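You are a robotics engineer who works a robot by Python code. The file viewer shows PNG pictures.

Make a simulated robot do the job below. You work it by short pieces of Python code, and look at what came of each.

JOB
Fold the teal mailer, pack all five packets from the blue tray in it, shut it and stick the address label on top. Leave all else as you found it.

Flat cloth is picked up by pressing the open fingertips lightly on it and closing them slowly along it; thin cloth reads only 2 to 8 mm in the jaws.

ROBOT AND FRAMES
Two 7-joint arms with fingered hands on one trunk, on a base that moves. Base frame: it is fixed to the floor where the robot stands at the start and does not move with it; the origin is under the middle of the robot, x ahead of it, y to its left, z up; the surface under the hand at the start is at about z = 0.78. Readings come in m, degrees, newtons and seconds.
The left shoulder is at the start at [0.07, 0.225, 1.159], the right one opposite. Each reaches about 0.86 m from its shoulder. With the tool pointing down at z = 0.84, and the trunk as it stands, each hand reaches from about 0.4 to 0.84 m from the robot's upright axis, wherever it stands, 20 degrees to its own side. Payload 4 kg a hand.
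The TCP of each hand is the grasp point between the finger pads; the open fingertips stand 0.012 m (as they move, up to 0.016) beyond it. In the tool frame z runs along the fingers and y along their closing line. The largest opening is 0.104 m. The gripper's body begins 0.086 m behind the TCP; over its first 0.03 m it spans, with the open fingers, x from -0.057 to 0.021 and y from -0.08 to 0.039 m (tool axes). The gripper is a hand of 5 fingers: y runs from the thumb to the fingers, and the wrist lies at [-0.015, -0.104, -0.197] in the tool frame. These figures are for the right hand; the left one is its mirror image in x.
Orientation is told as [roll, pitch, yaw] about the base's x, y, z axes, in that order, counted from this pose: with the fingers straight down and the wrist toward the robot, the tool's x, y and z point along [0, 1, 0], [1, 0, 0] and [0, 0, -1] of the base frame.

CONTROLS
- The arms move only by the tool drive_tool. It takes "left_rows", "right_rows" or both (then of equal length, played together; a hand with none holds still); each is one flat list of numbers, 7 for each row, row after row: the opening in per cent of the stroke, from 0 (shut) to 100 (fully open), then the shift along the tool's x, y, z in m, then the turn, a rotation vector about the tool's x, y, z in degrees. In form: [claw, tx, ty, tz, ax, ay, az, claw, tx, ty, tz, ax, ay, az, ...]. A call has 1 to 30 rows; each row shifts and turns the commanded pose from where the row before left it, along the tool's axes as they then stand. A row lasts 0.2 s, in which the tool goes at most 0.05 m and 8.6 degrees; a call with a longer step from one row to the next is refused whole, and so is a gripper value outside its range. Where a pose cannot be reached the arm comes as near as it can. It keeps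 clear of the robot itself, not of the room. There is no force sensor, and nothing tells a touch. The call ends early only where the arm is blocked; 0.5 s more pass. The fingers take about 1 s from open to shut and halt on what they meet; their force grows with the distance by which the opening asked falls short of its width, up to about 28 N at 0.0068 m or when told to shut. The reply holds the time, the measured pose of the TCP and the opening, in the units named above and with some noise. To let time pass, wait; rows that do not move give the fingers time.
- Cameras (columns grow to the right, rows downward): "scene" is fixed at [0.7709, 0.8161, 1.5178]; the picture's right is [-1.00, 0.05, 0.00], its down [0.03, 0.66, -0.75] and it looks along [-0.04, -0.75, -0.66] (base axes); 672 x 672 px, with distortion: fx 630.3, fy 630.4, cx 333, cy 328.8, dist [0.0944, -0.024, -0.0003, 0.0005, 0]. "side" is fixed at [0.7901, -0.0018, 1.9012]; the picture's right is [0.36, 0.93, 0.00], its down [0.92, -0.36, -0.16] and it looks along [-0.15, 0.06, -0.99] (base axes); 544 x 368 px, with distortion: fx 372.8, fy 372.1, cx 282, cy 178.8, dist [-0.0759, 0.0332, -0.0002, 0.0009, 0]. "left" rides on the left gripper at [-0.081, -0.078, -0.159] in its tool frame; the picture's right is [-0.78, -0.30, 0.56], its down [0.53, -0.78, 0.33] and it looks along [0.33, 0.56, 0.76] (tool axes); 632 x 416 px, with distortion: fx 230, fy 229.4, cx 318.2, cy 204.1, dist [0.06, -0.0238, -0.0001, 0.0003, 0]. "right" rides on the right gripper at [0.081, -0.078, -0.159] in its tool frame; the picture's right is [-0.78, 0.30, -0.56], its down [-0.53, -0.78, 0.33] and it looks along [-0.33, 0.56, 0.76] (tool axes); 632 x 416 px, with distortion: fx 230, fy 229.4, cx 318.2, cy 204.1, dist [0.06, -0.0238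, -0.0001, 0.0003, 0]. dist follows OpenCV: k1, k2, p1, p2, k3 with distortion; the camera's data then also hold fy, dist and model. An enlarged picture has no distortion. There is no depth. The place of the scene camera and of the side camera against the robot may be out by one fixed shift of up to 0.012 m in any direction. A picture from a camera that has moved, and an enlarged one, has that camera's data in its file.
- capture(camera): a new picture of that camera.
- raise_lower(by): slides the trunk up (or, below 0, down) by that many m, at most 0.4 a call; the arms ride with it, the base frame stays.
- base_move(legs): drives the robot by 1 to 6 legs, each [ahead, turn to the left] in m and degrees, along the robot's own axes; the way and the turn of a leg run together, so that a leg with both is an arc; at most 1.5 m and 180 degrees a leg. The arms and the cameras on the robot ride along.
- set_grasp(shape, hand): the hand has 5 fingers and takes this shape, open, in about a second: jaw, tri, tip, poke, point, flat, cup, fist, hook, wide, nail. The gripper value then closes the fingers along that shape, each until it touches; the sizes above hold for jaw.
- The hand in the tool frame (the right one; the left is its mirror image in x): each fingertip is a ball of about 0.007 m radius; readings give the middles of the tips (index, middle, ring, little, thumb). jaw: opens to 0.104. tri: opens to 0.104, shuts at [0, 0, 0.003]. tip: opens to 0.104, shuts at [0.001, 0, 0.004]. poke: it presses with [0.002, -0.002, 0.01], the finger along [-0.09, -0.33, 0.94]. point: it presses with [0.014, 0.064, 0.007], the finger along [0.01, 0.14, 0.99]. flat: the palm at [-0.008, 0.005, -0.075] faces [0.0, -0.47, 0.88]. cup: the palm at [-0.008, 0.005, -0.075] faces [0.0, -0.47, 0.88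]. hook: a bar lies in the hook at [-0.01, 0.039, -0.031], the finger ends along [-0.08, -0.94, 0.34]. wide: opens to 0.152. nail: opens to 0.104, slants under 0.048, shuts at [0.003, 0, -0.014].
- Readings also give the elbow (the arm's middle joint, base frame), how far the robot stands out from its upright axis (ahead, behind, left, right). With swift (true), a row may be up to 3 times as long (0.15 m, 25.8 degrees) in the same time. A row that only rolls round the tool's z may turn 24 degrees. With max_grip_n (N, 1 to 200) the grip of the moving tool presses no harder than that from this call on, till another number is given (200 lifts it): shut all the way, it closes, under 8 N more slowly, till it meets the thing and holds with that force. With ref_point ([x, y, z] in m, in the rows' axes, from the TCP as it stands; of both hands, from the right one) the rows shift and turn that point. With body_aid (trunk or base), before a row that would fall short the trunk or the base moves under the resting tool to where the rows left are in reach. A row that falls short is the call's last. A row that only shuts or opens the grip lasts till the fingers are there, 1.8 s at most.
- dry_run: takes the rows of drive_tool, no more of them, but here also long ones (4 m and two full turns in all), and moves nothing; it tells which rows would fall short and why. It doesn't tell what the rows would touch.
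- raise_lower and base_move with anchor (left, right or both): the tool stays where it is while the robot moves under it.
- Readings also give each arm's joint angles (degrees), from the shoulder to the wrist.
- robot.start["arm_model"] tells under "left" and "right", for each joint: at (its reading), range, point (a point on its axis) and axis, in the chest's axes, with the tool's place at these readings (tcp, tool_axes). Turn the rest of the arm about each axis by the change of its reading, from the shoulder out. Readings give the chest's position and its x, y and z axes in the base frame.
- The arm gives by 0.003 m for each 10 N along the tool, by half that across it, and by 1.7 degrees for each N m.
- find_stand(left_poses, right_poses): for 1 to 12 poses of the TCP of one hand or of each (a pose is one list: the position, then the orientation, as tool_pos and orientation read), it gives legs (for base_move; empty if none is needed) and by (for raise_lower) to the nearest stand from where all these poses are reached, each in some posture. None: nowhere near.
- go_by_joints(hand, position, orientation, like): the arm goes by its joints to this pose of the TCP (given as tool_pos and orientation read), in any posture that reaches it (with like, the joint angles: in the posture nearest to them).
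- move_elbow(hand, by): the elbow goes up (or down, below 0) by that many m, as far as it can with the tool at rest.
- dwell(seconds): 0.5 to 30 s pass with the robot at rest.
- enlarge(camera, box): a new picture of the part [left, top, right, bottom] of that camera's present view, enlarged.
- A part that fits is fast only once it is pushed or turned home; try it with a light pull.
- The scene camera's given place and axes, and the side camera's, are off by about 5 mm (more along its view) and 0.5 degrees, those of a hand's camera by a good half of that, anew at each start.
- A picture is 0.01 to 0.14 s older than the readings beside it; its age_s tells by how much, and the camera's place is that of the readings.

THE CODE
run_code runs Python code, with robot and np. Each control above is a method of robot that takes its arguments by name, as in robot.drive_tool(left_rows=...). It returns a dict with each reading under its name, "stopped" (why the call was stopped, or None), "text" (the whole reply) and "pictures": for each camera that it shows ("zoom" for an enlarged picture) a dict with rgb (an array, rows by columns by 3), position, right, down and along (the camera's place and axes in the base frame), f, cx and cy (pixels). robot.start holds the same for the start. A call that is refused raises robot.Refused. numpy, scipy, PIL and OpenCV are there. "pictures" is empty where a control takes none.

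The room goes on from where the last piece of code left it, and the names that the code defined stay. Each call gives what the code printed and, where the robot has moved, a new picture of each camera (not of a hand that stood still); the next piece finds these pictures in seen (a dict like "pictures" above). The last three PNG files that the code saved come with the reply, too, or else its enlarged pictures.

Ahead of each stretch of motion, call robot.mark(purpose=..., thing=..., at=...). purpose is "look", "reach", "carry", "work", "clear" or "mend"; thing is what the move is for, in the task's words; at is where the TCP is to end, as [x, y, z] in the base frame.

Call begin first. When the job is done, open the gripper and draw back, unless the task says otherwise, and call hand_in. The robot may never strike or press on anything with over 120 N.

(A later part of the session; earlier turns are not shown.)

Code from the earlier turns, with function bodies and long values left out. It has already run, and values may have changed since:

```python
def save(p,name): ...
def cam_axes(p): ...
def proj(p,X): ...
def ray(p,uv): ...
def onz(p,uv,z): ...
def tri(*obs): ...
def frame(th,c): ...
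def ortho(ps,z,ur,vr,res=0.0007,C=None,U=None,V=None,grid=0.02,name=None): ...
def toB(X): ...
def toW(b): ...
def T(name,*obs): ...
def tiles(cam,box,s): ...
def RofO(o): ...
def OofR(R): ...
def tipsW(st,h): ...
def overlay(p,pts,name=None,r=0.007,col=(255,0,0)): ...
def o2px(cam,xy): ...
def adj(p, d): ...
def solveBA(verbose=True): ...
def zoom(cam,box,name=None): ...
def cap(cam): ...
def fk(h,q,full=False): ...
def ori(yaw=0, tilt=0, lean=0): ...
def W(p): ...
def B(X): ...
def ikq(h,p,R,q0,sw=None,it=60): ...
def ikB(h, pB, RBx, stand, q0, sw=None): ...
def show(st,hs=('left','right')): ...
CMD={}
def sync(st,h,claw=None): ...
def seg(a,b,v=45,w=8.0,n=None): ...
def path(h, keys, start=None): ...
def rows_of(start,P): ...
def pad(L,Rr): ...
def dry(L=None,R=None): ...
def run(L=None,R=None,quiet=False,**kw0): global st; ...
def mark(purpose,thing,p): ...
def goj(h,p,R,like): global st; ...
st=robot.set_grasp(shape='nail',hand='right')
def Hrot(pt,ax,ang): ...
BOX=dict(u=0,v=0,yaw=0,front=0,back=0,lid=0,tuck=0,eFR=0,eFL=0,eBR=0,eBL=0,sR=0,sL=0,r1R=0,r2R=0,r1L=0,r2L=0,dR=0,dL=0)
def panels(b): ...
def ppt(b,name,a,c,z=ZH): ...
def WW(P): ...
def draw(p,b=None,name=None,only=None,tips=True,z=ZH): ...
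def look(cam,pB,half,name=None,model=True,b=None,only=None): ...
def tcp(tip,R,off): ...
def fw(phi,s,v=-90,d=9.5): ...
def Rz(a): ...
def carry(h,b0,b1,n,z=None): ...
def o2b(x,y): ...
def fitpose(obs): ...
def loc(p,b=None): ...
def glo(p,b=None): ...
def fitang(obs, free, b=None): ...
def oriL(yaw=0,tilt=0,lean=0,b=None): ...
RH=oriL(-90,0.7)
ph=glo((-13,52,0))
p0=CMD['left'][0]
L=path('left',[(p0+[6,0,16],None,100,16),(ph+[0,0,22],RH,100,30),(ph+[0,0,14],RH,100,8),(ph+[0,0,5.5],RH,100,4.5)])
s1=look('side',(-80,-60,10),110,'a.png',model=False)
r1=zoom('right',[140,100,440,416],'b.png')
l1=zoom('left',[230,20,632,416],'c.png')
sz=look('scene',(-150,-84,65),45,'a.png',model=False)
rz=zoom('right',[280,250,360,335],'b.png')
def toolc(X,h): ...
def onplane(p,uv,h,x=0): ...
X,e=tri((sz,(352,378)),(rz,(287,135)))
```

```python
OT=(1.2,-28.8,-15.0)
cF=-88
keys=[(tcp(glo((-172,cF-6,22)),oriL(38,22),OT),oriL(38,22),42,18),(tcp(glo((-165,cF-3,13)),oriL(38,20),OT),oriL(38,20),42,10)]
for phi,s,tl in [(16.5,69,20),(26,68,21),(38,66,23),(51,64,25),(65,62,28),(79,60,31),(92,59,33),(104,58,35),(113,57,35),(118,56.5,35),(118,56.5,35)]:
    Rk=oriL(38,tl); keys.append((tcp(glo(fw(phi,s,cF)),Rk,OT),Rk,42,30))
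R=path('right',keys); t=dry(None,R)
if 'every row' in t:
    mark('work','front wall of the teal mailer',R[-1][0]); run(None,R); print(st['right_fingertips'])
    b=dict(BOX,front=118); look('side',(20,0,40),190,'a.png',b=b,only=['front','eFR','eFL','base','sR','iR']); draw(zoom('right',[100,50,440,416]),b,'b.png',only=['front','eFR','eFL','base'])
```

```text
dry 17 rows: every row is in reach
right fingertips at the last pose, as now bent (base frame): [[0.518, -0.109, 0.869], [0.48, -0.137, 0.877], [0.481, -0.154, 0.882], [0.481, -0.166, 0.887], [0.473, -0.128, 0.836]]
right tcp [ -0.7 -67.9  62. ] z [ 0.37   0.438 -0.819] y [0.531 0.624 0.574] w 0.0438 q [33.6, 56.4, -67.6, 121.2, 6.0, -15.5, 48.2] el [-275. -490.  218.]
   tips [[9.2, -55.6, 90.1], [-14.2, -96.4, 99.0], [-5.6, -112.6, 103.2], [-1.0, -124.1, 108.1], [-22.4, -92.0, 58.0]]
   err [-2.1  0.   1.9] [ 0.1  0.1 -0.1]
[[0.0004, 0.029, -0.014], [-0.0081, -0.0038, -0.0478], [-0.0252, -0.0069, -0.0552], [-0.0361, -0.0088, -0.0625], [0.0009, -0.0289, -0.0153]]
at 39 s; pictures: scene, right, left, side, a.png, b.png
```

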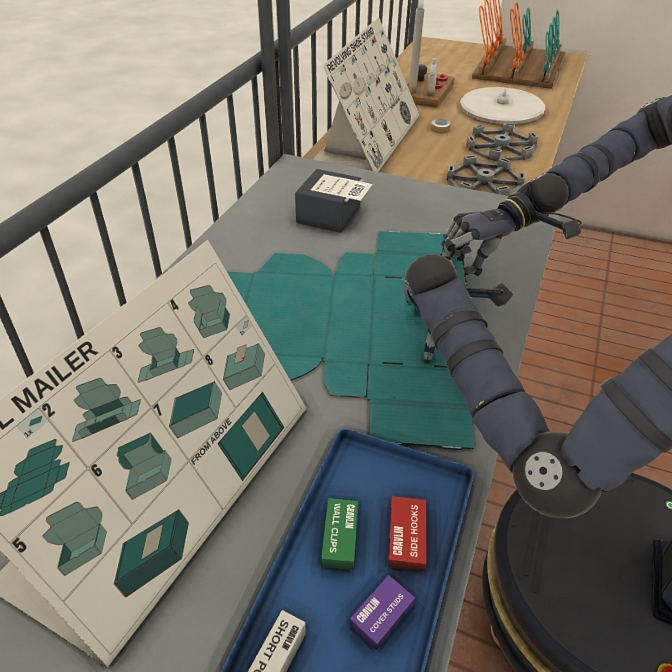

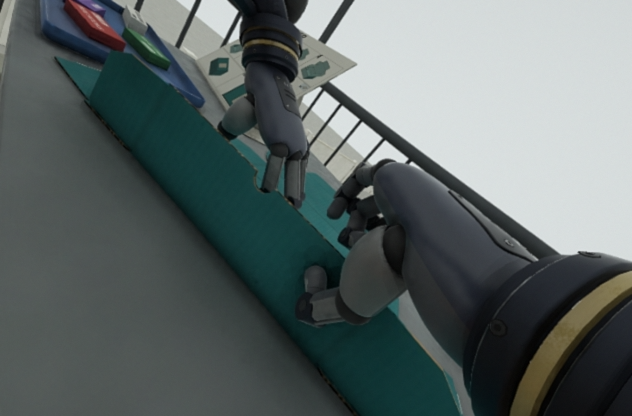

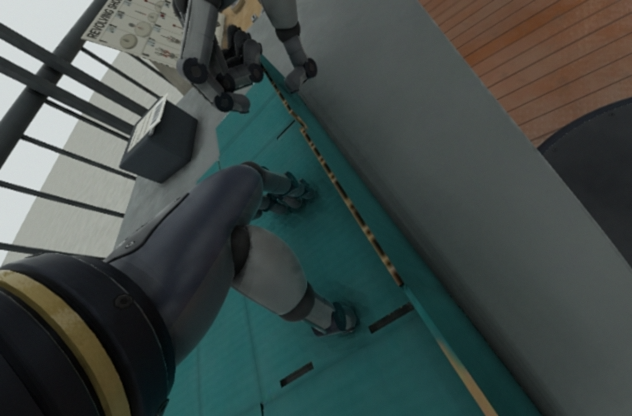

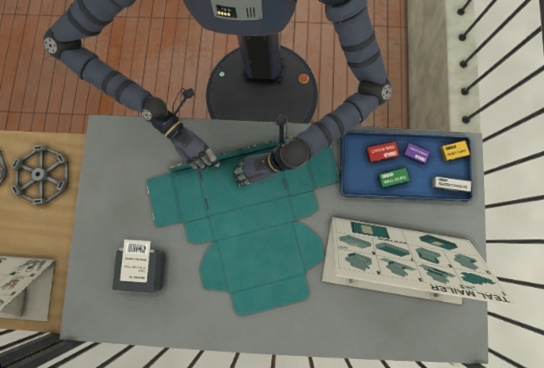

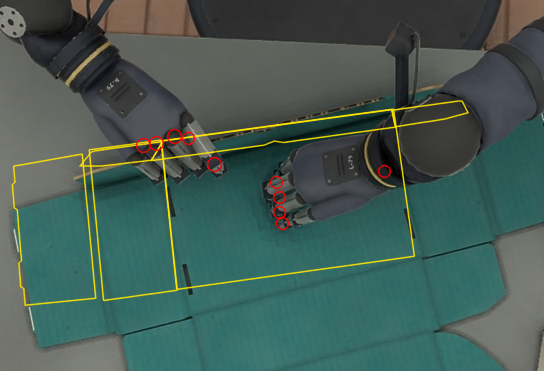

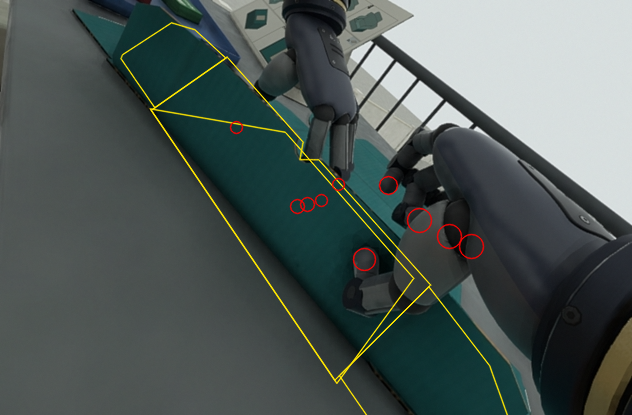

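```python
Td=tiles('side',[130,100,400,330],90)
ortho(Td,0.7835,(-0.2,0.47),(-0.35,0.45),res=0.0007,grid=0.02,name='a.png');
r1=zoom('right',[40,0,440,300],'b.png'); l1=zoom('left',[230,20,632,416],'c.png')
```

```text
at 44 s; pictures: a.png, b.png, c.png
```

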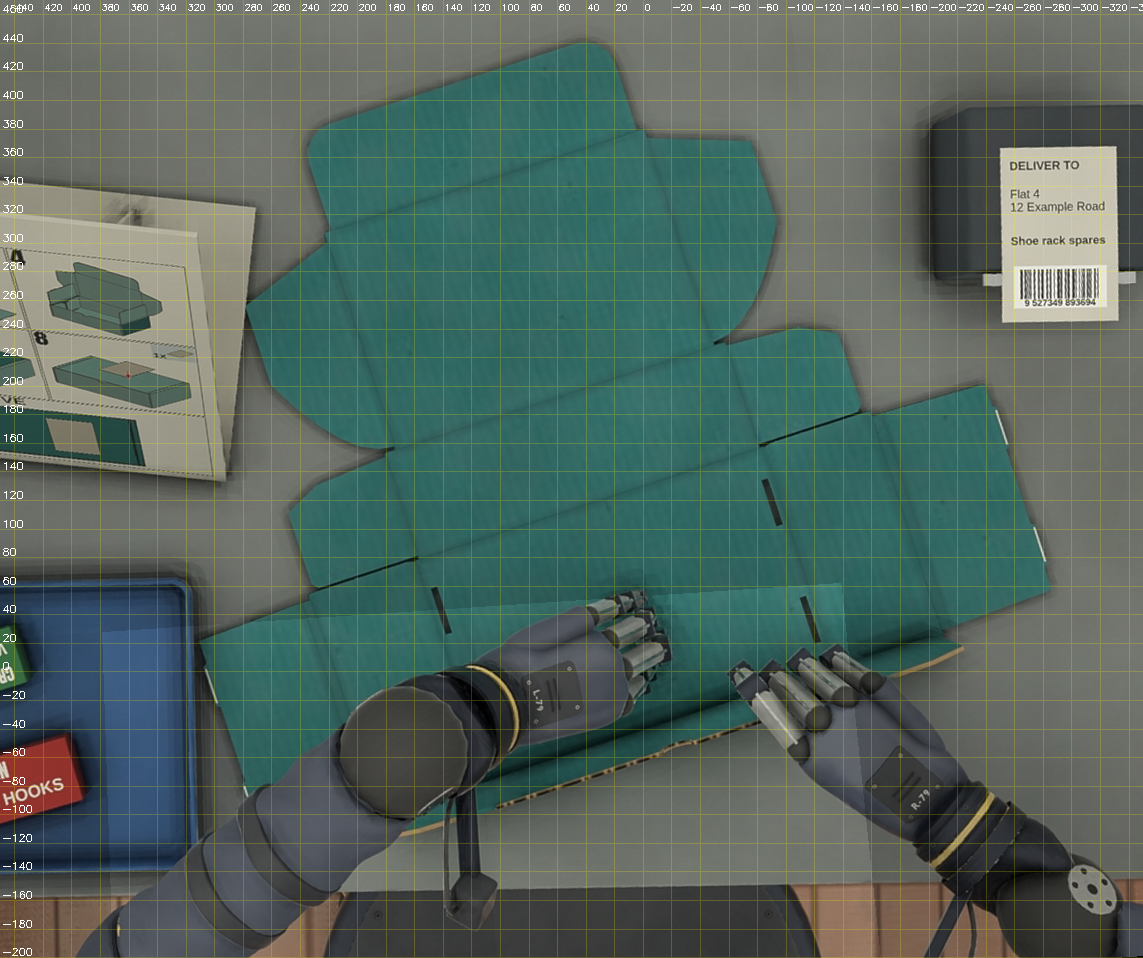

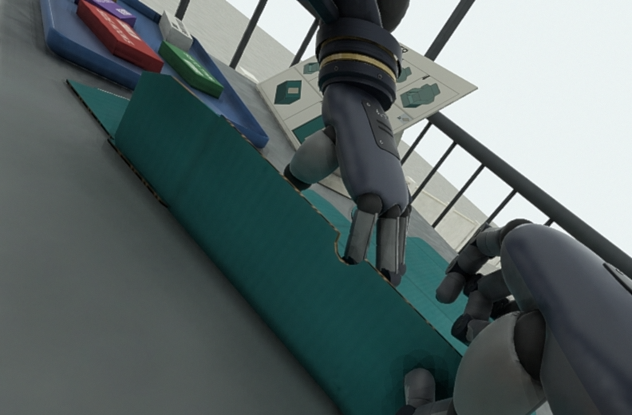

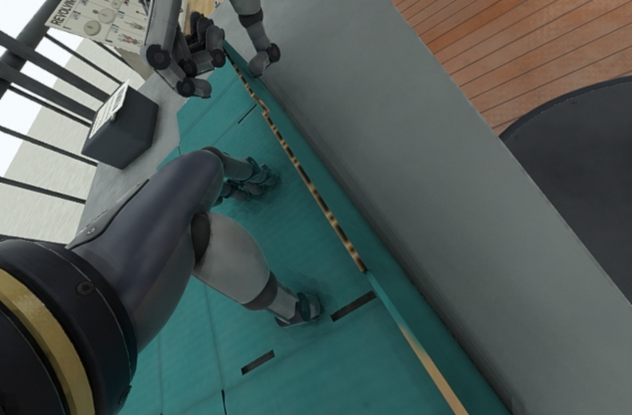

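```python
obs=[((43.3,121.7),o2b(441,610)),((43.3,-121.7),o2b(772,502)),((-43.3,-121.7),o2b(811,619)),((161,118),o2b(394,449)),((161,-118),o2b(715,343)),((76,-289),o2b(984,385)),((-76,-289),o2b(1051,590))]
x=fitpose(obs); old=dict(BOX); BOX.update(u=x[0],v=x[1],yaw=x[2]); BOX['front']=95
BOX.update(fitang([(r1,(143,71),'eFL',-141.5,202.5,0),(l1,(366,270),'front',-159.5,125.5,0),(r1,(222,115),'front',-159.5,125.5,0)],['front']))
Rm=Rz(BOX['yaw']-old['yaw'])[:2,:2]; t=x[:2]-Rm@np.array([old['u'],old['v']]); print('pivot',np.linalg.solve(np.eye(2)-Rm,t))
print([np.round(loc(t),1) for t in B(tipsW(st,'left'))]);print([np.round(loc(t),1) for t in B(tipsW(st,'right'))])
print(st['text'])
```

```text
[39.6057 12.0627 18.054 ] 0.9285895789421943
{'front': np.float64(92.9)} res mm [ 0.1  0.2 -1.4  0.  -1.2 -0.3]
pivot [-10.9188 153.9964]
[array([-33.5,  -4.8,   9.9]), array([-16.6,  -5.7,   8.6]), array([ 0. , -9.2, 13.3]), array([15.6, -7.4, 31.8]), array([-16.3, 109.7,   9. ])]
[array([-49.9, -54.9,  90.1]), array([-84.8, -86.4,  99. ]), array([ -81.6, -104.6,  103.2]), array([ -80.8, -116.9,  108.1]), array([-91.2, -79.7,  58. ])]
time: 39.2
left_tool_pos: [0.5574, -0.0037, 0.7923]
left_orientation: [0.5, -1.4, -103.0]
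left_width: 0.0916
left_shape: jaw
left_fingertips: [[-0.0058, 0.059, 0.0033], [0.011, 0.0581, 0.0047], [0.028, 0.0599, 0.0002], [0.0434, 0.0569, -0.0182], [-0.0008, -0.0567, 0.0014]]
left_joint angles: [33.2, 30.3, -45.2, 103.8, 64.2, -71.3, -31.2]
left_elbow: [0.4893, 0.3838, 0.9213]
right_tool_pos: [0.502, -0.1146, 0.8425]
right_orientation: [0.1, -35.0, 24.6]
right_width: 0.0438
right_shape: nail
right_fingertips: [[0.0004, 0.029, -0.014], [-0.0081, -0.0038, -0.0478], [-0.0252, -0.0069, -0.0552], [-0.0361, -0.0088, -0.0625], [0.0009, -0.0289, -0.0153]]
right_joint angles: [33.6, 56.4, -67.6, 121.2, 6.0, -15.5, 48.2]
right_elbow: [0.0751, -0.3809, 0.9983]
right joints allow a turn about the tool's z of: [130.0, -280.0]
trunk travel left (down, up): [-0.654, 0.286]
robot x, y, heading: [0.1108, 0.1373, -25.1]
stands out: [0.529, 0.27, 0.457, 0.562]
chest position: [0.1102, 0.1423, 1.1582]
chest axes: [[0.907, -0.421, 0.001], [0.421, 0.907, 0.0001], [-0.001, 0.0003, 1.0]]
at 44 s; pictures: none, as the robot has not moved
```

```python
p0,R1,_=CMD['right']; ea=Rz(BOX['yaw'])[:,0]
mark('clear','front wall of the teal mailer',p0-35*ea+[0,-8,10])
R=path('right',[(p0-12*ea+[0,0,3],R1,42,6),(p0-35*ea+[0,-8,10],R1,42,12)])
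run(None,R); print(st['right_fingertips'],st['left_fingertips'],st['left_tool_pos'])
r1=zoom('right',[40,0,440,300],'b.png'); l1=zoom('left',[230,20,632,416],'c.png')
```

```text
right tcp [-31.8 -87.2  69.9] z [ 0.369  0.435 -0.821] y [0.531 0.626 0.571] w 0.0438 q [26.5, 62.1, -62.7, 127.3, 2.8, -14.9, 49.9] el [-310. -509.  229.]
   tips [[-21.9, -74.9, 97.9], [-45.3, -115.6, 107.0], [-36.6, -131.9, 111.3], [-32.0, -143.3, 116.2], [-54.2, -112.1, 65.8]]
   err [ 0.  -0.5 -0.2] [-0.2  0.1 -0.1]
[[0.0004, 0.029, -0.014], [-0.0081, -0.0038, -0.0478], [-0.0252, -0.0069, -0.0552], [-0.0361, -0.0088, -0.0625], [0.001, -0.0298, -0.0157]] [[-0.0058, 0.059, 0.0033], [0.011, 0.0581, 0.0047], [0.028, 0.0599, 0.0002], [0.0434, 0.0569, -0.0182], [-0.0013, -0.0569, 0.0008]] [0.5567, -0.0043, 0.7929]
at 47 s; pictures: scene, right, side, b.png, c.png
```

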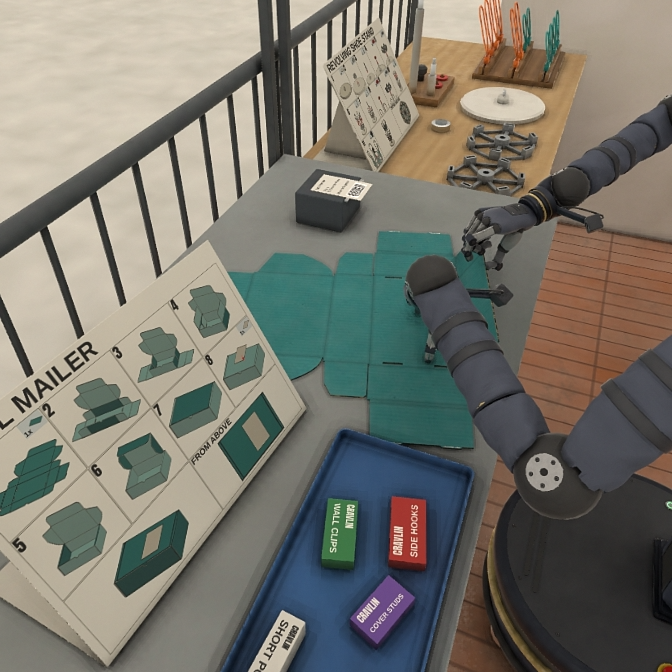

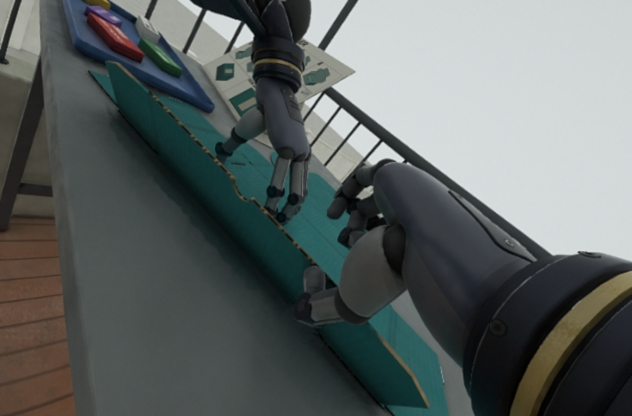

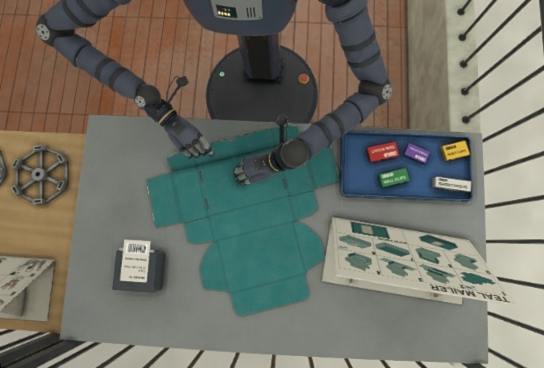

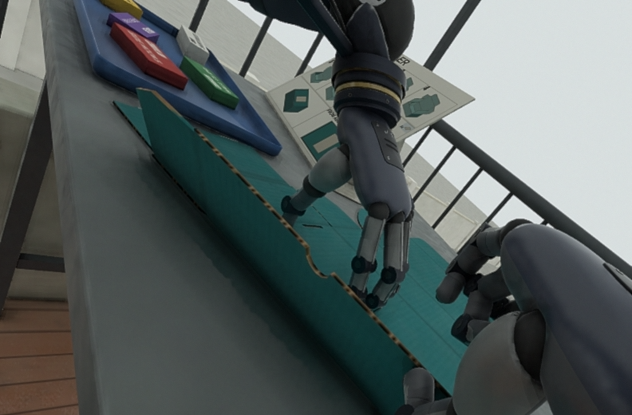

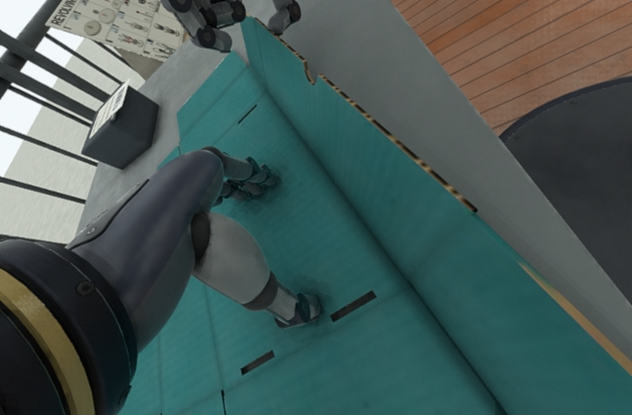

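```python
BOX.update(fitang([(r1,(137,89),'eFL',-141.5,202.5,0),(l1,(477,210),'front',-159.5,125.5,0)],['front']))
t=loc(B(tipsW(st,'right'))[4]); a=np.radians(BOX['front']); d=np.array([t[0]+81.5,t[2]-1.5]); print('thumb s',d@[-np.cos(a),np.sin(a)],'normal gap',-(d@[np.sin(a),np.cos(a)])-9.5)
look('left',B(tipsW(st,'right'))[4],40,'a.png',model=False); zoom('right',[270,230,370,330],'b.png');
```

```text
{'front': np.float64(60.5)} res mm [-1.2 -2.1 -1.2 -0. ]
thumb s 78.6776640243066 normal gap -0.9841859294140587
at 49 s; pictures: a.png, b.png
```

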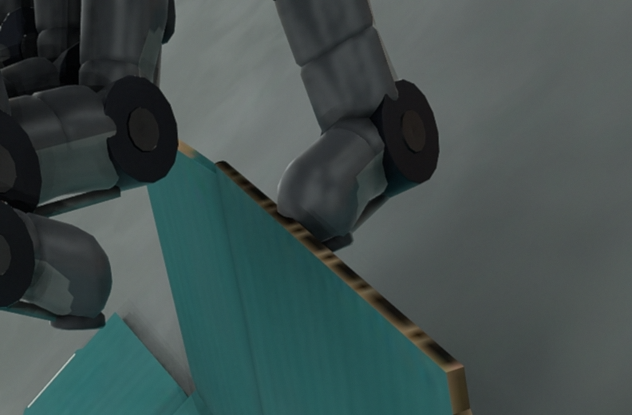

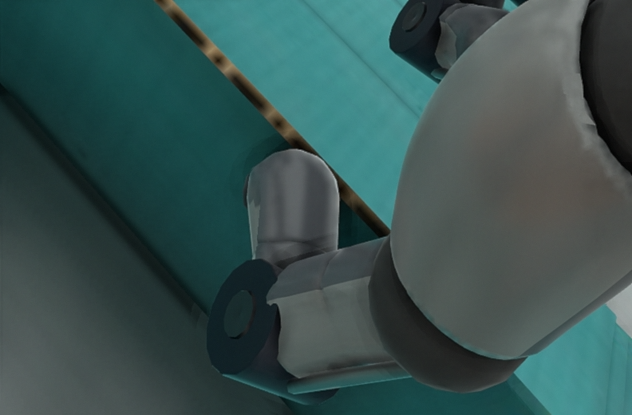

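```python
dB=np.array([-42,-24,0.]); NB=dict(BOX,u=BOX['u']+dB[0],v=BOX['v']+dB[1])
mark('mend','teal mailer',glo((20,-10,5),NB))
Rk=oriL(38,24)
R=path('right',[(tcp(glo(fw(50,74,-85)),oriL(36,30),OT),oriL(36,30),42,12),(tcp(glo(fw(30,74,-75)),Rk,OT),Rk,42,14),(tcp(glo(fw(24,76,-55),NB),Rk,OT),Rk,42,None,6)])
p0,R1,_=CMD['left']; RH=oriL(-90,0.7); ph=glo((20,-10,0),NB)
L=[CMD['left']]*4+path('left',[(p0+dB,R1,100,None,6),(p0+dB+[0,0,20],R1,100,12),(ph+[0,0,24],RH,100,30),(ph+[0,0,17],RH,100,8)])
t=dry(L,R)
if 'every row' in t:
    run(L,R)
    Td=tiles('side',[130,100,400,330],90)
    ortho(Td,0.7835,(-0.2,0.47),(-0.35,0.45),res=0.0007,grid=0.02,name='a.png');
    r1=zoom('right',[40,0,440,300],'b.png'); l1=zoom('left',[230,20,632,416],'c.png')
```

```text
dry 16 rows: every row is in reach
left fingertips at the last pose, as now bent (base frame): [[0.53, -0.133, 0.797], [0.547, -0.135, 0.796], [0.563, -0.138, 0.8], [0.579, -0.137, 0.819], [0.549, -0.019, 0.797]]
right fingertips at the last pose, as now bent (base frame): [[0.41, -0.072, 0.827], [0.377, -0.103, 0.843], [0.38, -0.12, 0.85], [0.383, -0.131, 0.856], [0.363, -0.1, 0.804]]
left tcp [ 19.5 -15.4  17.6] z [-0.    -0.011 -1.   ] y [ 0.309 -0.951  0.01 ] w 0.0962 q [37.3, 19.4, -49.3, 98.9, 53.9, -72.4, -19.2] el [-189.  321.  134.]
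   tips [[32.3, -73.3, 14.9], [48.0, -67.3, 13.5], [64.7, -63.7, 17.9], [78.4, -55.9, 36.2], [1.6, 40.2, 15.4]]
right tcp [-112.3  -86.    21.9] z [ 0.231  0.337 -0.913] y [0.51  0.757 0.408] w 0.044 q [29.3, 65.5, -76.5, 133.2, 3.8, -20.7, 44.2] el [-311. -515.  243.]
   tips [[-101.0, -68.5, 46.5], [-118.5, -109.5, 64.0], [-107.7, -123.9, 69.6], [-101.3, -133.9, 75.5], [-131.9, -113.3, 24.1]]
   err [-0.2 -0.1  0.6] [ 0.   0.2 -0.1]
   err [ 1.2 -0.   0.2] [-0.  -0.2 -0.1]
at 56 s; pictures: scene, right, left, side, a.png, b.png, c.png
```

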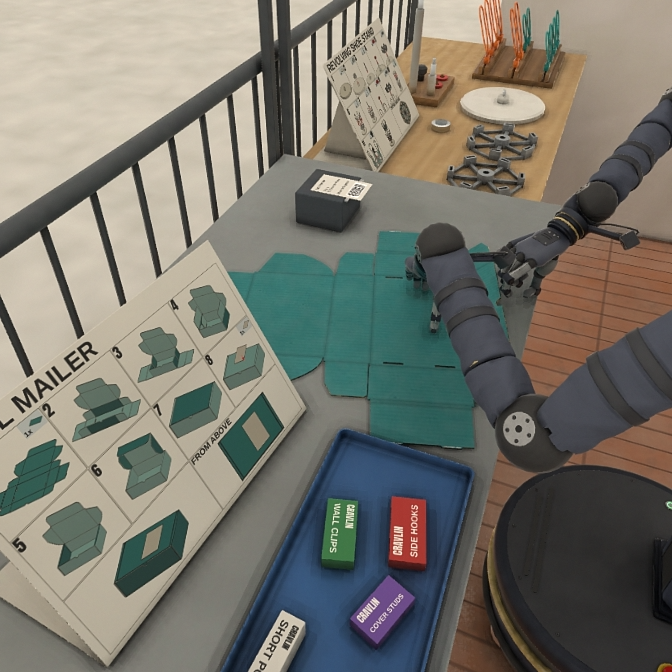

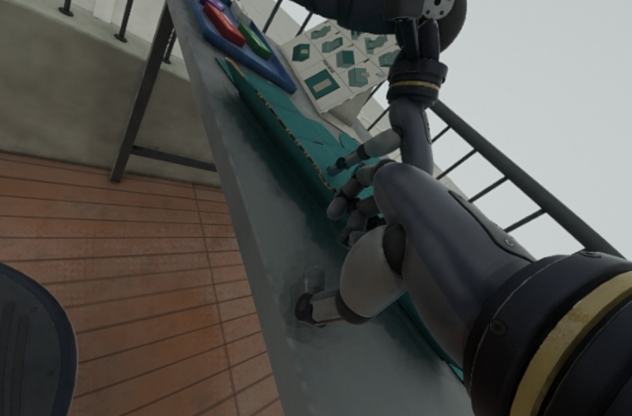

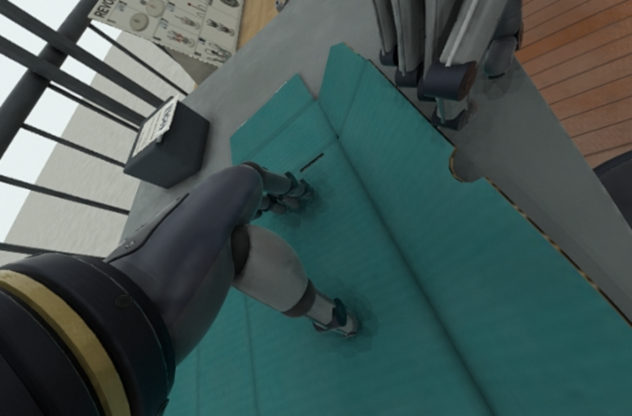

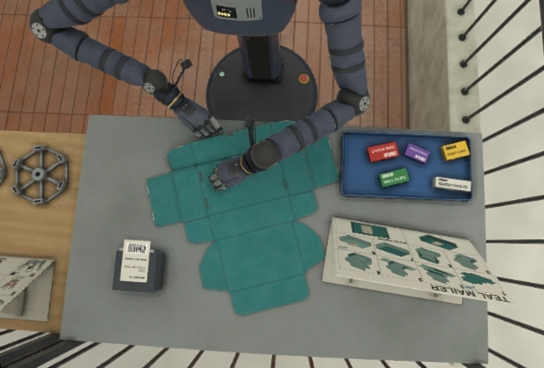

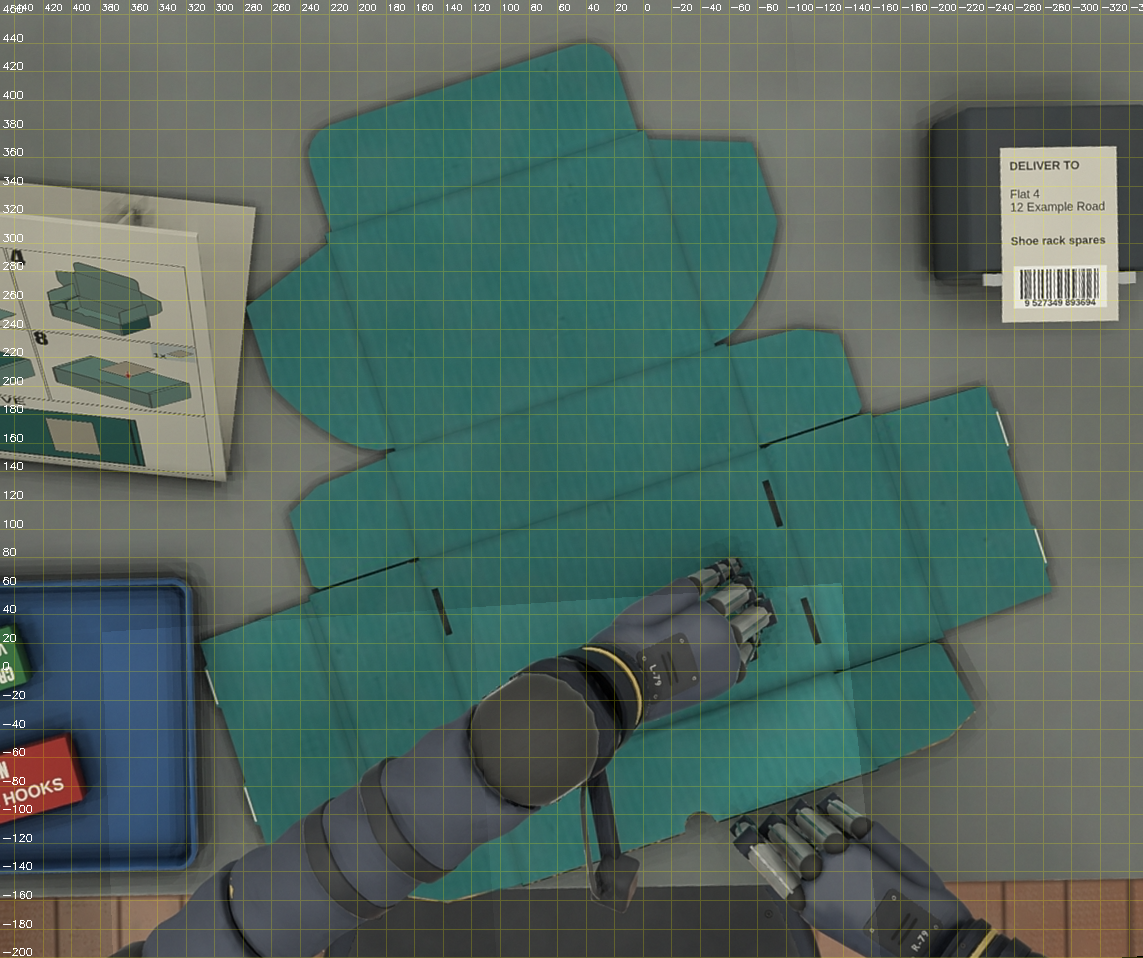

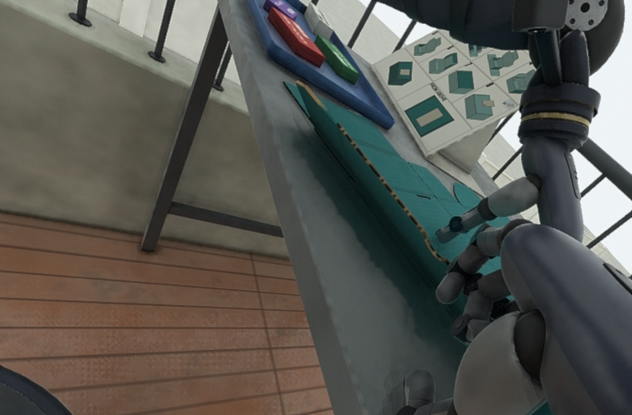

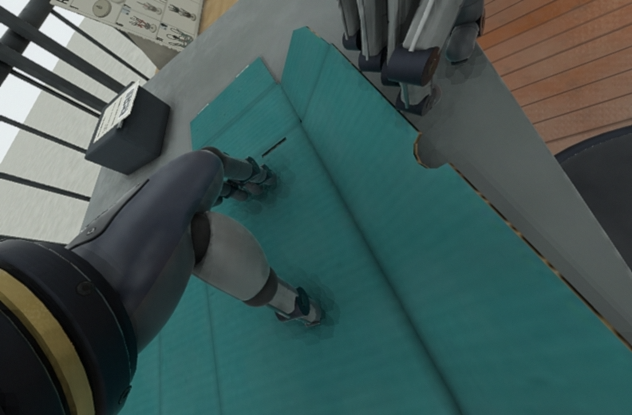

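```python
BOX.update(u=39.3,v=11.8)
BOX.update(fitang([(r1,(296,81),'eFL',-141.5,202.5,0),(l1,(332,43),'front',-159.5,-125.5,3),(l1,(448,164),'front',-159.5,10,3)],['front']))
print([np.round(loc(t),1) for t in B(tipsW(st,'left'))]);print([np.round(loc(t),1) for t in B(tipsW(st,'right'))])
look('scene',B(tipsW(st,'left'))[4],25,'a.png',model=False);look('left',B(tipsW(st,'left'))[4],20,'b.png',model=False);look('left',B(tipsW(st,'left'))[0],20,'c.png',model=False);
```

```text
{'front': np.float64(37.2)} res mm [-1.1  2.6 -0.9  3.2 -2.4  0.7]
[array([-33.1, -78.8,  14.9]), array([-16.3, -77.9,  13.5]), array([  0.7, -79.7,  17.9]), array([ 16.2, -76.5,  36.2]), array([-27.1,  38.7,  15.4])]
[array([-158.3,  -32.9,   46.5]), array([-187.7,  -66.4,   64. ]), array([-181.8,  -83.5,   69.6]), array([-178.8,  -95. ,   75.5]), array([-201.6,  -65.9,   24.1])]
at 59 s; pictures: a.png, b.png, c.png
```

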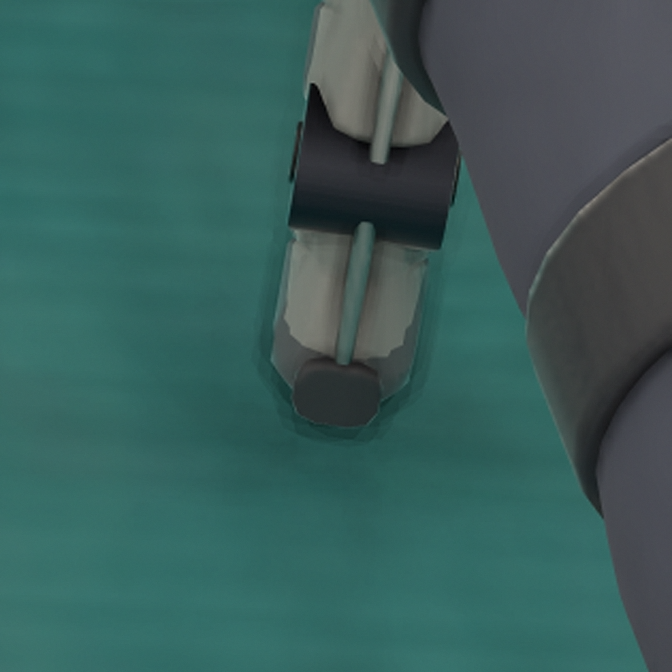

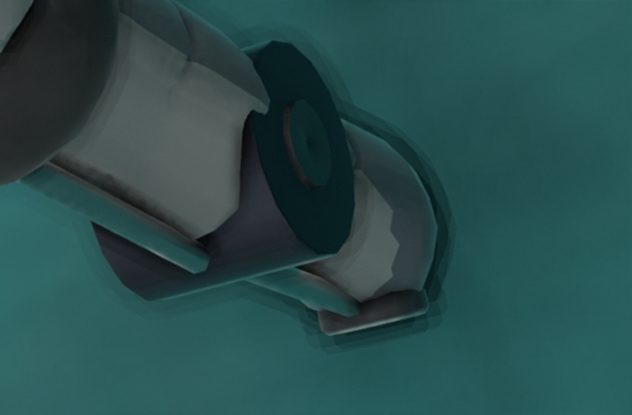

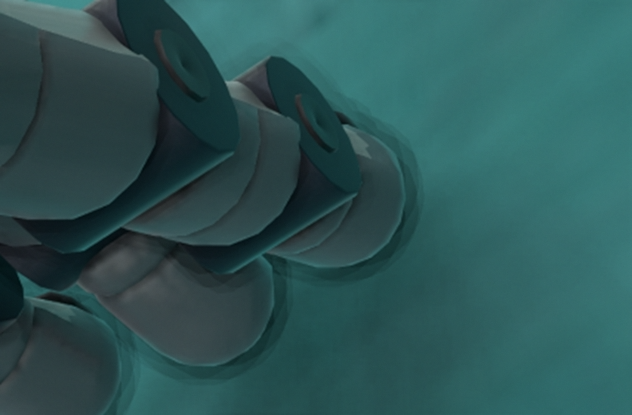

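```python
RH=oriL(-90,0.7); ph=glo((55,-15,0)); cF=-48
L=path('left',[(ph+[0,0,20],RH,100,30),(ph+[0,0,13],RH,100,7),(ph+[0,0,3],RH,100,5)])
keys=[(tcp(glo((-185,-60,42)),oriL(38,28),OT),oriL(38,28),42,14),(tcp(glo((-163,cF-3,42)),oriL(38,28),OT),oriL(38,28),42,14),(tcp(glo((-153,cF,36)),oriL(38,28),OT),oriL(38,28),42,12)]
for phi,s,tl in [(34,70,28),(42,69,29),(54,67,31),(67,65,33),(80,63,35),(92,61.5,35),(101,60,35),(108,59,35),(108,59,35)]:
    Rk=oriL(38,tl); keys.append((tcp(glo(fw(phi,s,cF)),Rk,OT),Rk,42,30))
R=path('right',keys); t=dry(L,R)
if 'every row' in t:
    mark('work','front wall of the teal mailer',R[-1][0]); run(L,R); print(st['right_fingertips'],st['left_fingertips'])
    b=dict(BOX,front=108); look('side',(40,0,40),190,'a.png',b=b,only=['front','eFR','eFL','base','sR','iR']); draw(zoom('right',[40,0,440,380]),b,'b.png',only=['front','eFR','eFL','base'])
```

```text
dry 15 rows: every row is in reach
left fingertips at the last pose, as now bent (base frame): [[0.612, -0.139, 0.783], [0.629, -0.141, 0.782], [0.645, -0.144, 0.786], [0.661, -0.142, 0.805], [0.632, -0.022, 0.782]]
right fingertips at the last pose, as now bent (base frame): [[0.536, -0.074, 0.873], [0.501, -0.106, 0.881], [0.504, -0.123, 0.886], [0.505, -0.135, 0.891], [0.494, -0.099, 0.84]]
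left tcp [96.5 15.1 11.4] z [ 0.019 -0.023 -1.   ] y [ 0.312 -0.95   0.028] w 0.0926 q [43.2, 17.6, -46.1, 81.4, 61.4, -68.9, -33.3] el [-164.  308.  155.]
   tips [[109.4, -42.8, 9.7], [126.0, -38.5, 9.5], [141.8, -33.1, 13.2], [155.1, -25.0, 31.6], [78.1, 70.4, 9.0]]
right tcp [  4.  -31.1  65.3] z [ 0.324  0.471 -0.82 ] y [0.461 0.678 0.572] w 0.044 q [44.1, 52.0, -77.4, 117.5, 11.1, -13.2, 45.3] el [-235. -476.  225.]
   tips [[12.5, -17.8, 93.4], [-6.5, -60.8, 102.4], [3.8, -76.0, 106.7], [9.5, -86.9, 111.6], [-16.2, -57.4, 60.6]]
   err [0.2 0.5 8.4] [-0.7 -0.9  0.2]
   err [-0.4 -0.9  0.5] [-0.2 -0.1 -0.4]
[[0.0004, 0.029, -0.014], [-0.0081, -0.0038, -0.0478], [-0.0252, -0.0069, -0.0552], [-0.0361, -0.0088, -0.0625], [0.0019, -0.0299, -0.0151]] [[-0.0058, 0.059, 0.0033], [0.0113, 0.0601, 0.0037], [0.028, 0.0599, 0.0002], [0.0434, 0.0569, -0.0182], [-0.0002, -0.0583, 0.0008]]
at 65 s; pictures: scene, right, left, side, a.png, b.png
```

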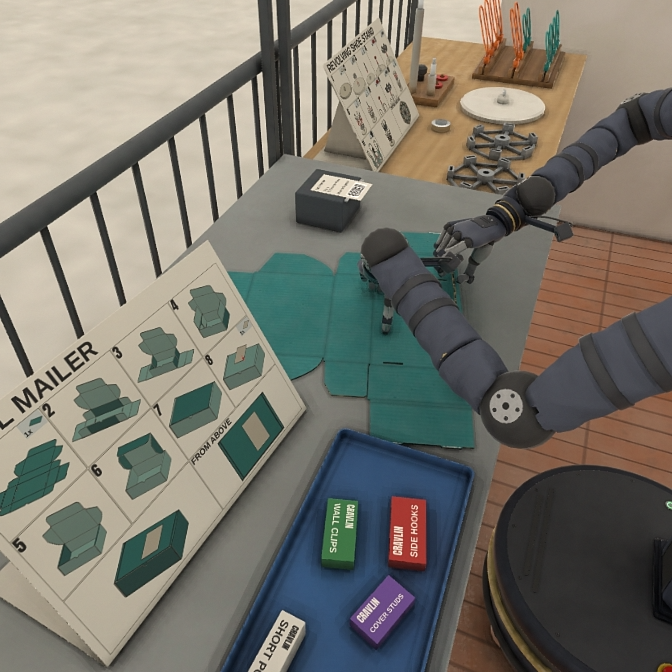

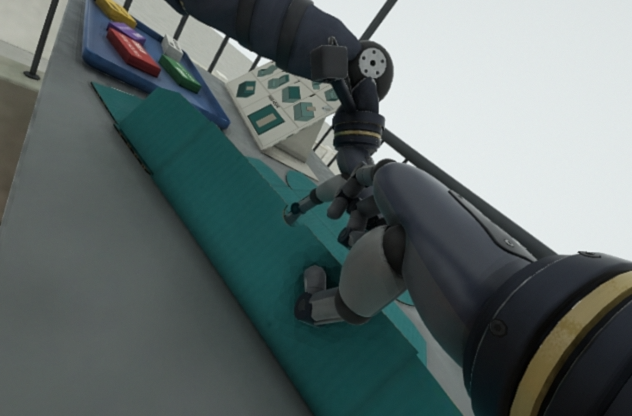

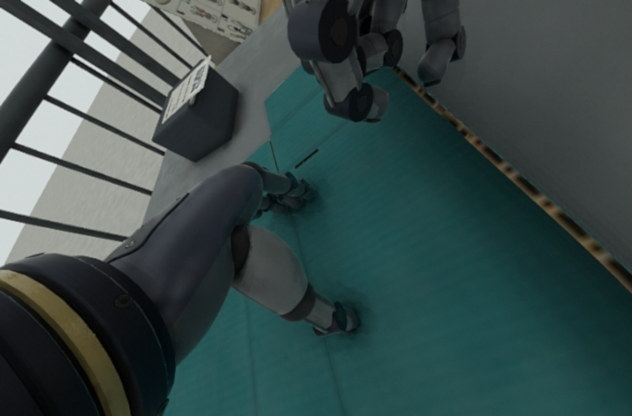

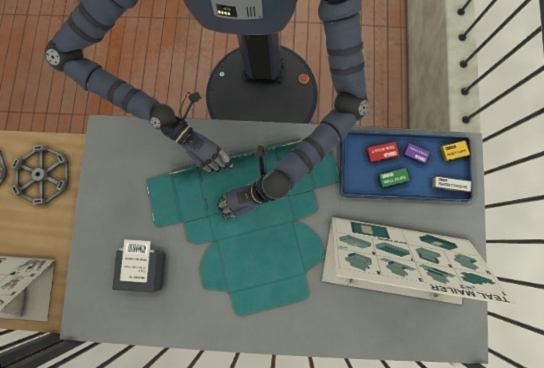

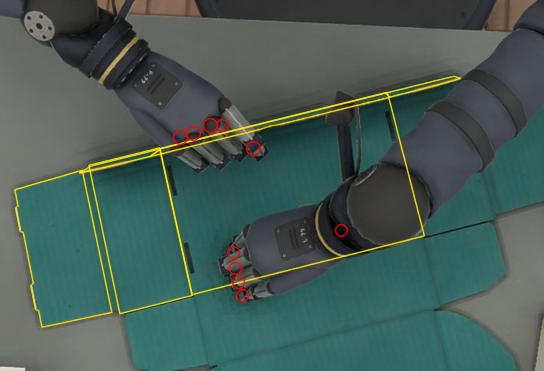

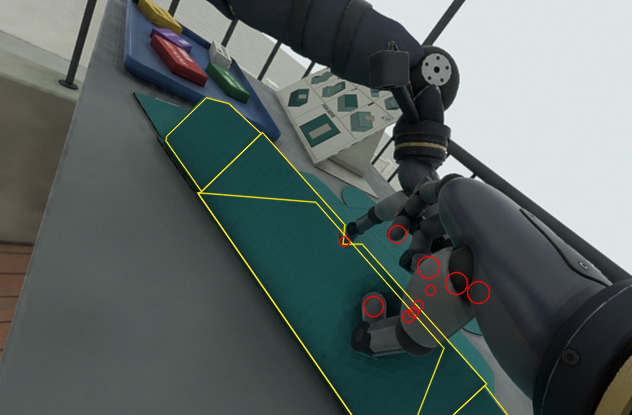

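```python
def err(h): return B(st[h+'_tool_pos'])-CMD[h][0]
Rk=oriL(38,35)
mark('work','front wall of the teal mailer',tcp(glo(fw(165,51,cF)),Rk,OT))
run(None,path('right',[(tcp(glo(fw(phi,s,cF)),Rk,OT),Rk,42,30) for phi,s in [(118,58),(128,56.5),(138,55)]])); print(st['right_fingertips'][4])
b=dict(BOX,front=138); draw(zoom('right',[40,0,440,380]),b,'a.png',only=['front','eFR','eFL','base'])
if np.linalg.norm(err('right'))<2.6 and st['right_fingertips'][4][1]>-0.0315:
    run(None,path('right',[(tcp(glo(fw(phi,s,cF)),Rk,OT),Rk,42,30) for phi,s in [(148,53.5),(157,52),(165,51)]])); print(st['right_fingertips'][4])
    b=dict(BOX,front=165); draw(zoom('right',[40,0,440,380]),b,'b.png',only=['front','eFR','eFL','base']);look('side',(40,0,40),190,'c.png',b=b,only=['front','eFR','eFL','base','sR','iR'])
```

```text
right tcp [ 26.3 -23.7  52. ] z [ 0.323  0.47  -0.821] y [0.459 0.681 0.571] w 0.044 q [46.0, 48.4, -79.1, 111.5, 12.2, -11.0, 44.5] el [-223. -461.  220.]
   tips [[34.8, -10.3, 80.0], [15.8, -53.3, 89.1], [26.1, -68.5, 93.5], [31.9, -79.4, 98.5], [7.5, -49.9, 47.4]]
   err [-2.2 -1.4  2.4] [-0.3 -0.1 -0.2]
[0.0008, -0.0291, -0.0146]
at 66 s; pictures: scene, right, side, a.png
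```

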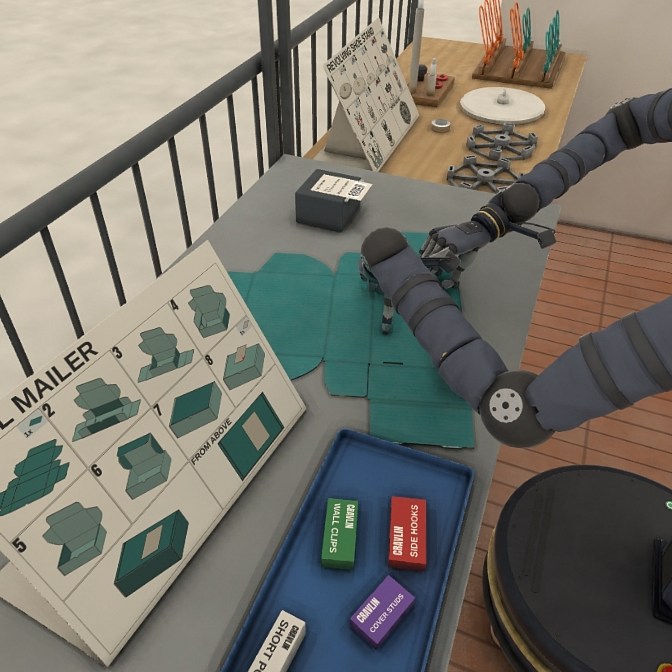

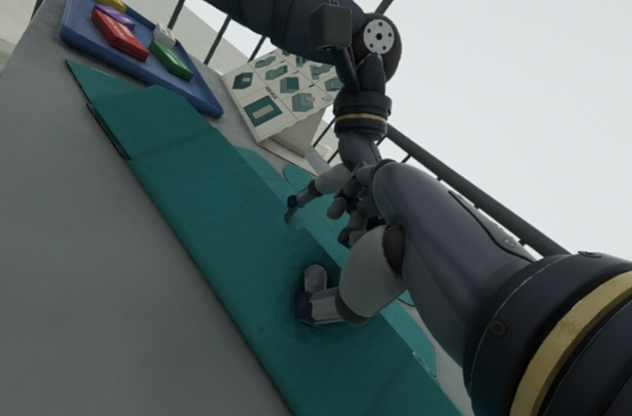

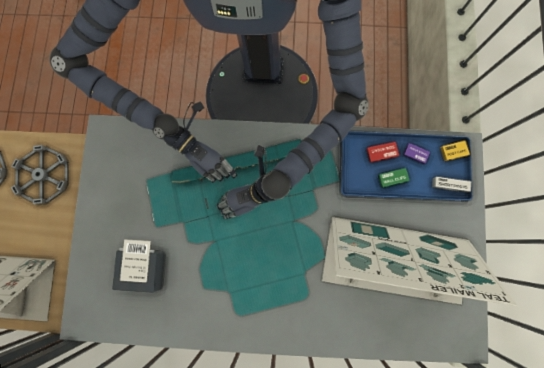

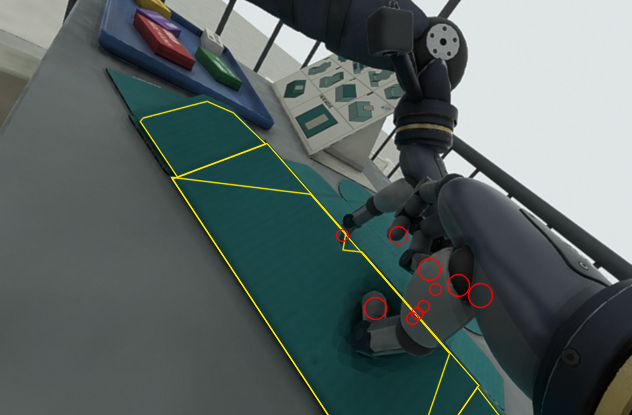

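```python
run(None,path('right',[(tcp(glo(fw(phi,s,cF)),oriL(38,tl),OT),oriL(38,tl),42,30) for phi,s,tl in [(148,54,32),(158,53,28),(166,52.5,25),(171,52.5,24),(171,52.5,24),(171,52.5,24)]])); print(st['right_fingertips'][4])
b=dict(BOX,front=168); r0=zoom('right',[40,0,440,380]); draw(r0,b,'a.png',only=['front','eFR','eFL','base'])
mark('clear','front wall of the teal mailer',tcp(glo((-150,-70,75)),oriL(38,35),OT))
run(None,path('right',[(tcp(glo(fw(phi,s,cF)),oriL(38,tl),OT),oriL(38,tl),42,30) for phi,s,tl in [(155,54,28),(135,56,33),(115,59,35),(95,62,35),(78,66,35)]]+[(tcp(glo((-150,-70,72)),oriL(38,35),OT),oriL(38,35),42,18)]))
r1=zoom('right',[40,0,440,300],'b.png'); l1=zoom('left',[230,0,632,416],'c.png')
```

```text
right tcp [ 36.2 -16.   37.2] z [ 0.224  0.338 -0.914] y [0.511 0.758 0.405] w 0.044 q [63.3, 44.0, -95.1, 108.0, 25.7, -17.8, 43.2] el [-168. -441.  264.]
   tips [[47.5, 1.5, 61.7], [30.3, -39.6, 79.3], [41.2, -54.0, 84.8], [47.6, -64.0, 90.7], [16.4, -42.4, 40.2]]
   err [-7.5  1.2 20.1] [0.  0.2 0. ]
[0.0017, -0.0289, -0.0161]
right tcp [-62.6 -75.8  75.9] z [ 0.325  0.471 -0.82 ] y [0.46  0.679 0.572] w 0.0439 q [29.5, 64.3, -68.0, 129.9, 4.7, -11.5, 46.9] el [-307. -514.  243.]
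   tips [[-54.2, -62.4, 104.0], [-73.2, -105.4, 113.0], [-62.9, -120.6, 117.3], [-57.2, -131.5, 122.3], [-82.0, -103.5, 70.7]]
   err [ 0.  -0.6 -0.3] [-0.2 -0.1 -0.3]
at 72 s; pictures: scene, right, side, a.png, b.png, c.png
```

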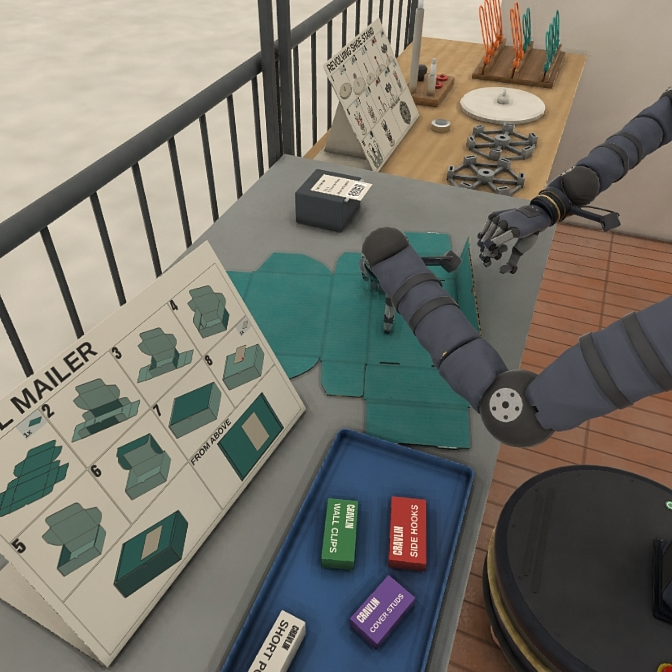

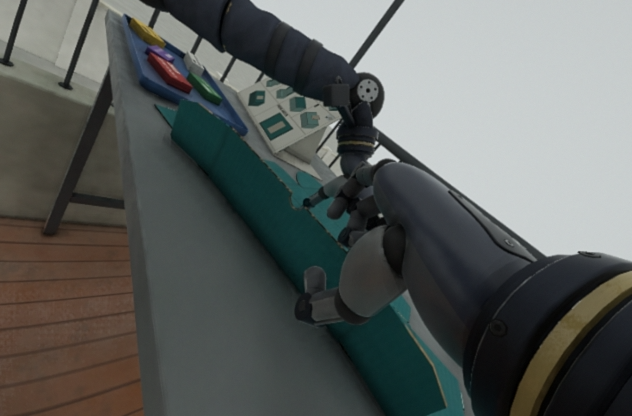

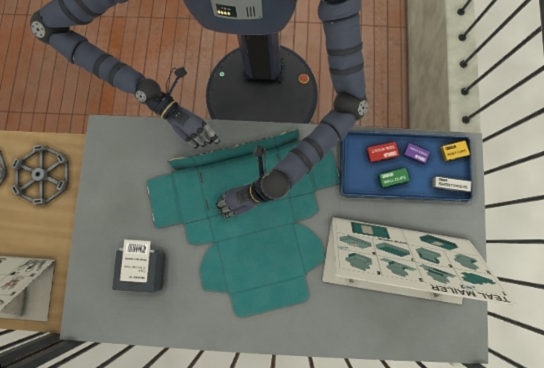

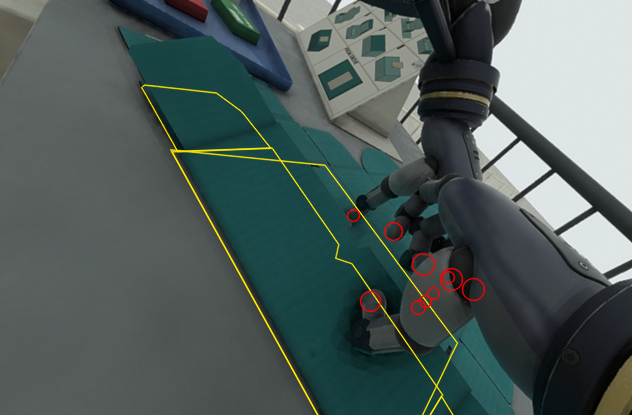

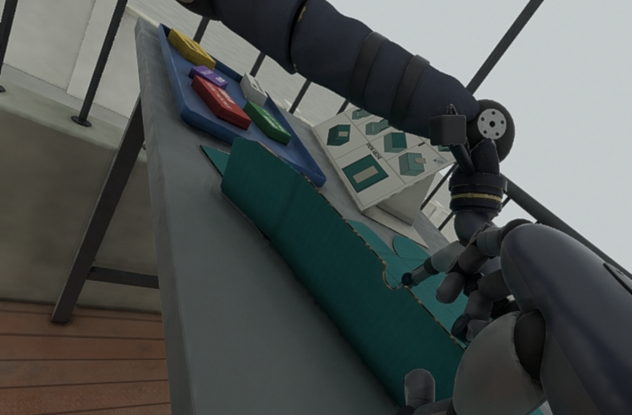

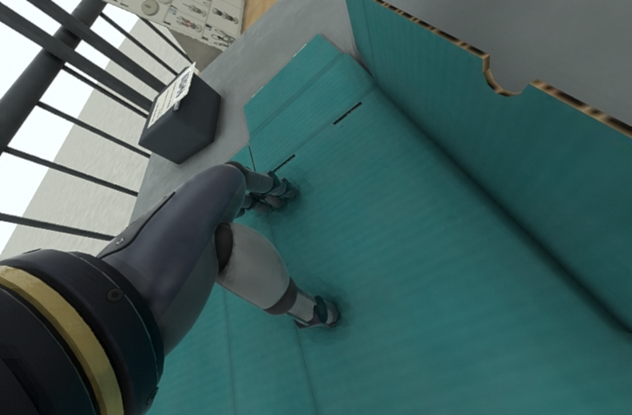

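```python
print(st['text'][:300])
Td=tiles('side',[130,100,400,330],90)
ortho(Td,0.7835,(-0.2,0.47),(-0.35,0.45),res=0.0007,grid=0.02,name='a.png');
s1=look('side',(-30,-120,60),70,'b.png',model=False); s2=look('side',(-90,110,60),70,'c.png',model=False)
```

```text
time: 71.4
left_tool_pos: [0.623, -0.0815, 0.7927]
left_orientation: [0.2, -1.6, -97.1]
left_width: 0.0929
left_shape: jaw
left_fingertips: [[-0.0058, 0.059, 0.0033], [0.0115, 0.0582, 0.0043], [0.028, 0.0599, 0.0002], [0.0434, 0.0569, -0.0182], [-0.0015, -0.057, 0.0014]]
left_joint angles: [43.2, 17
at 76 s; pictures: a.png, b.png, c.png
```

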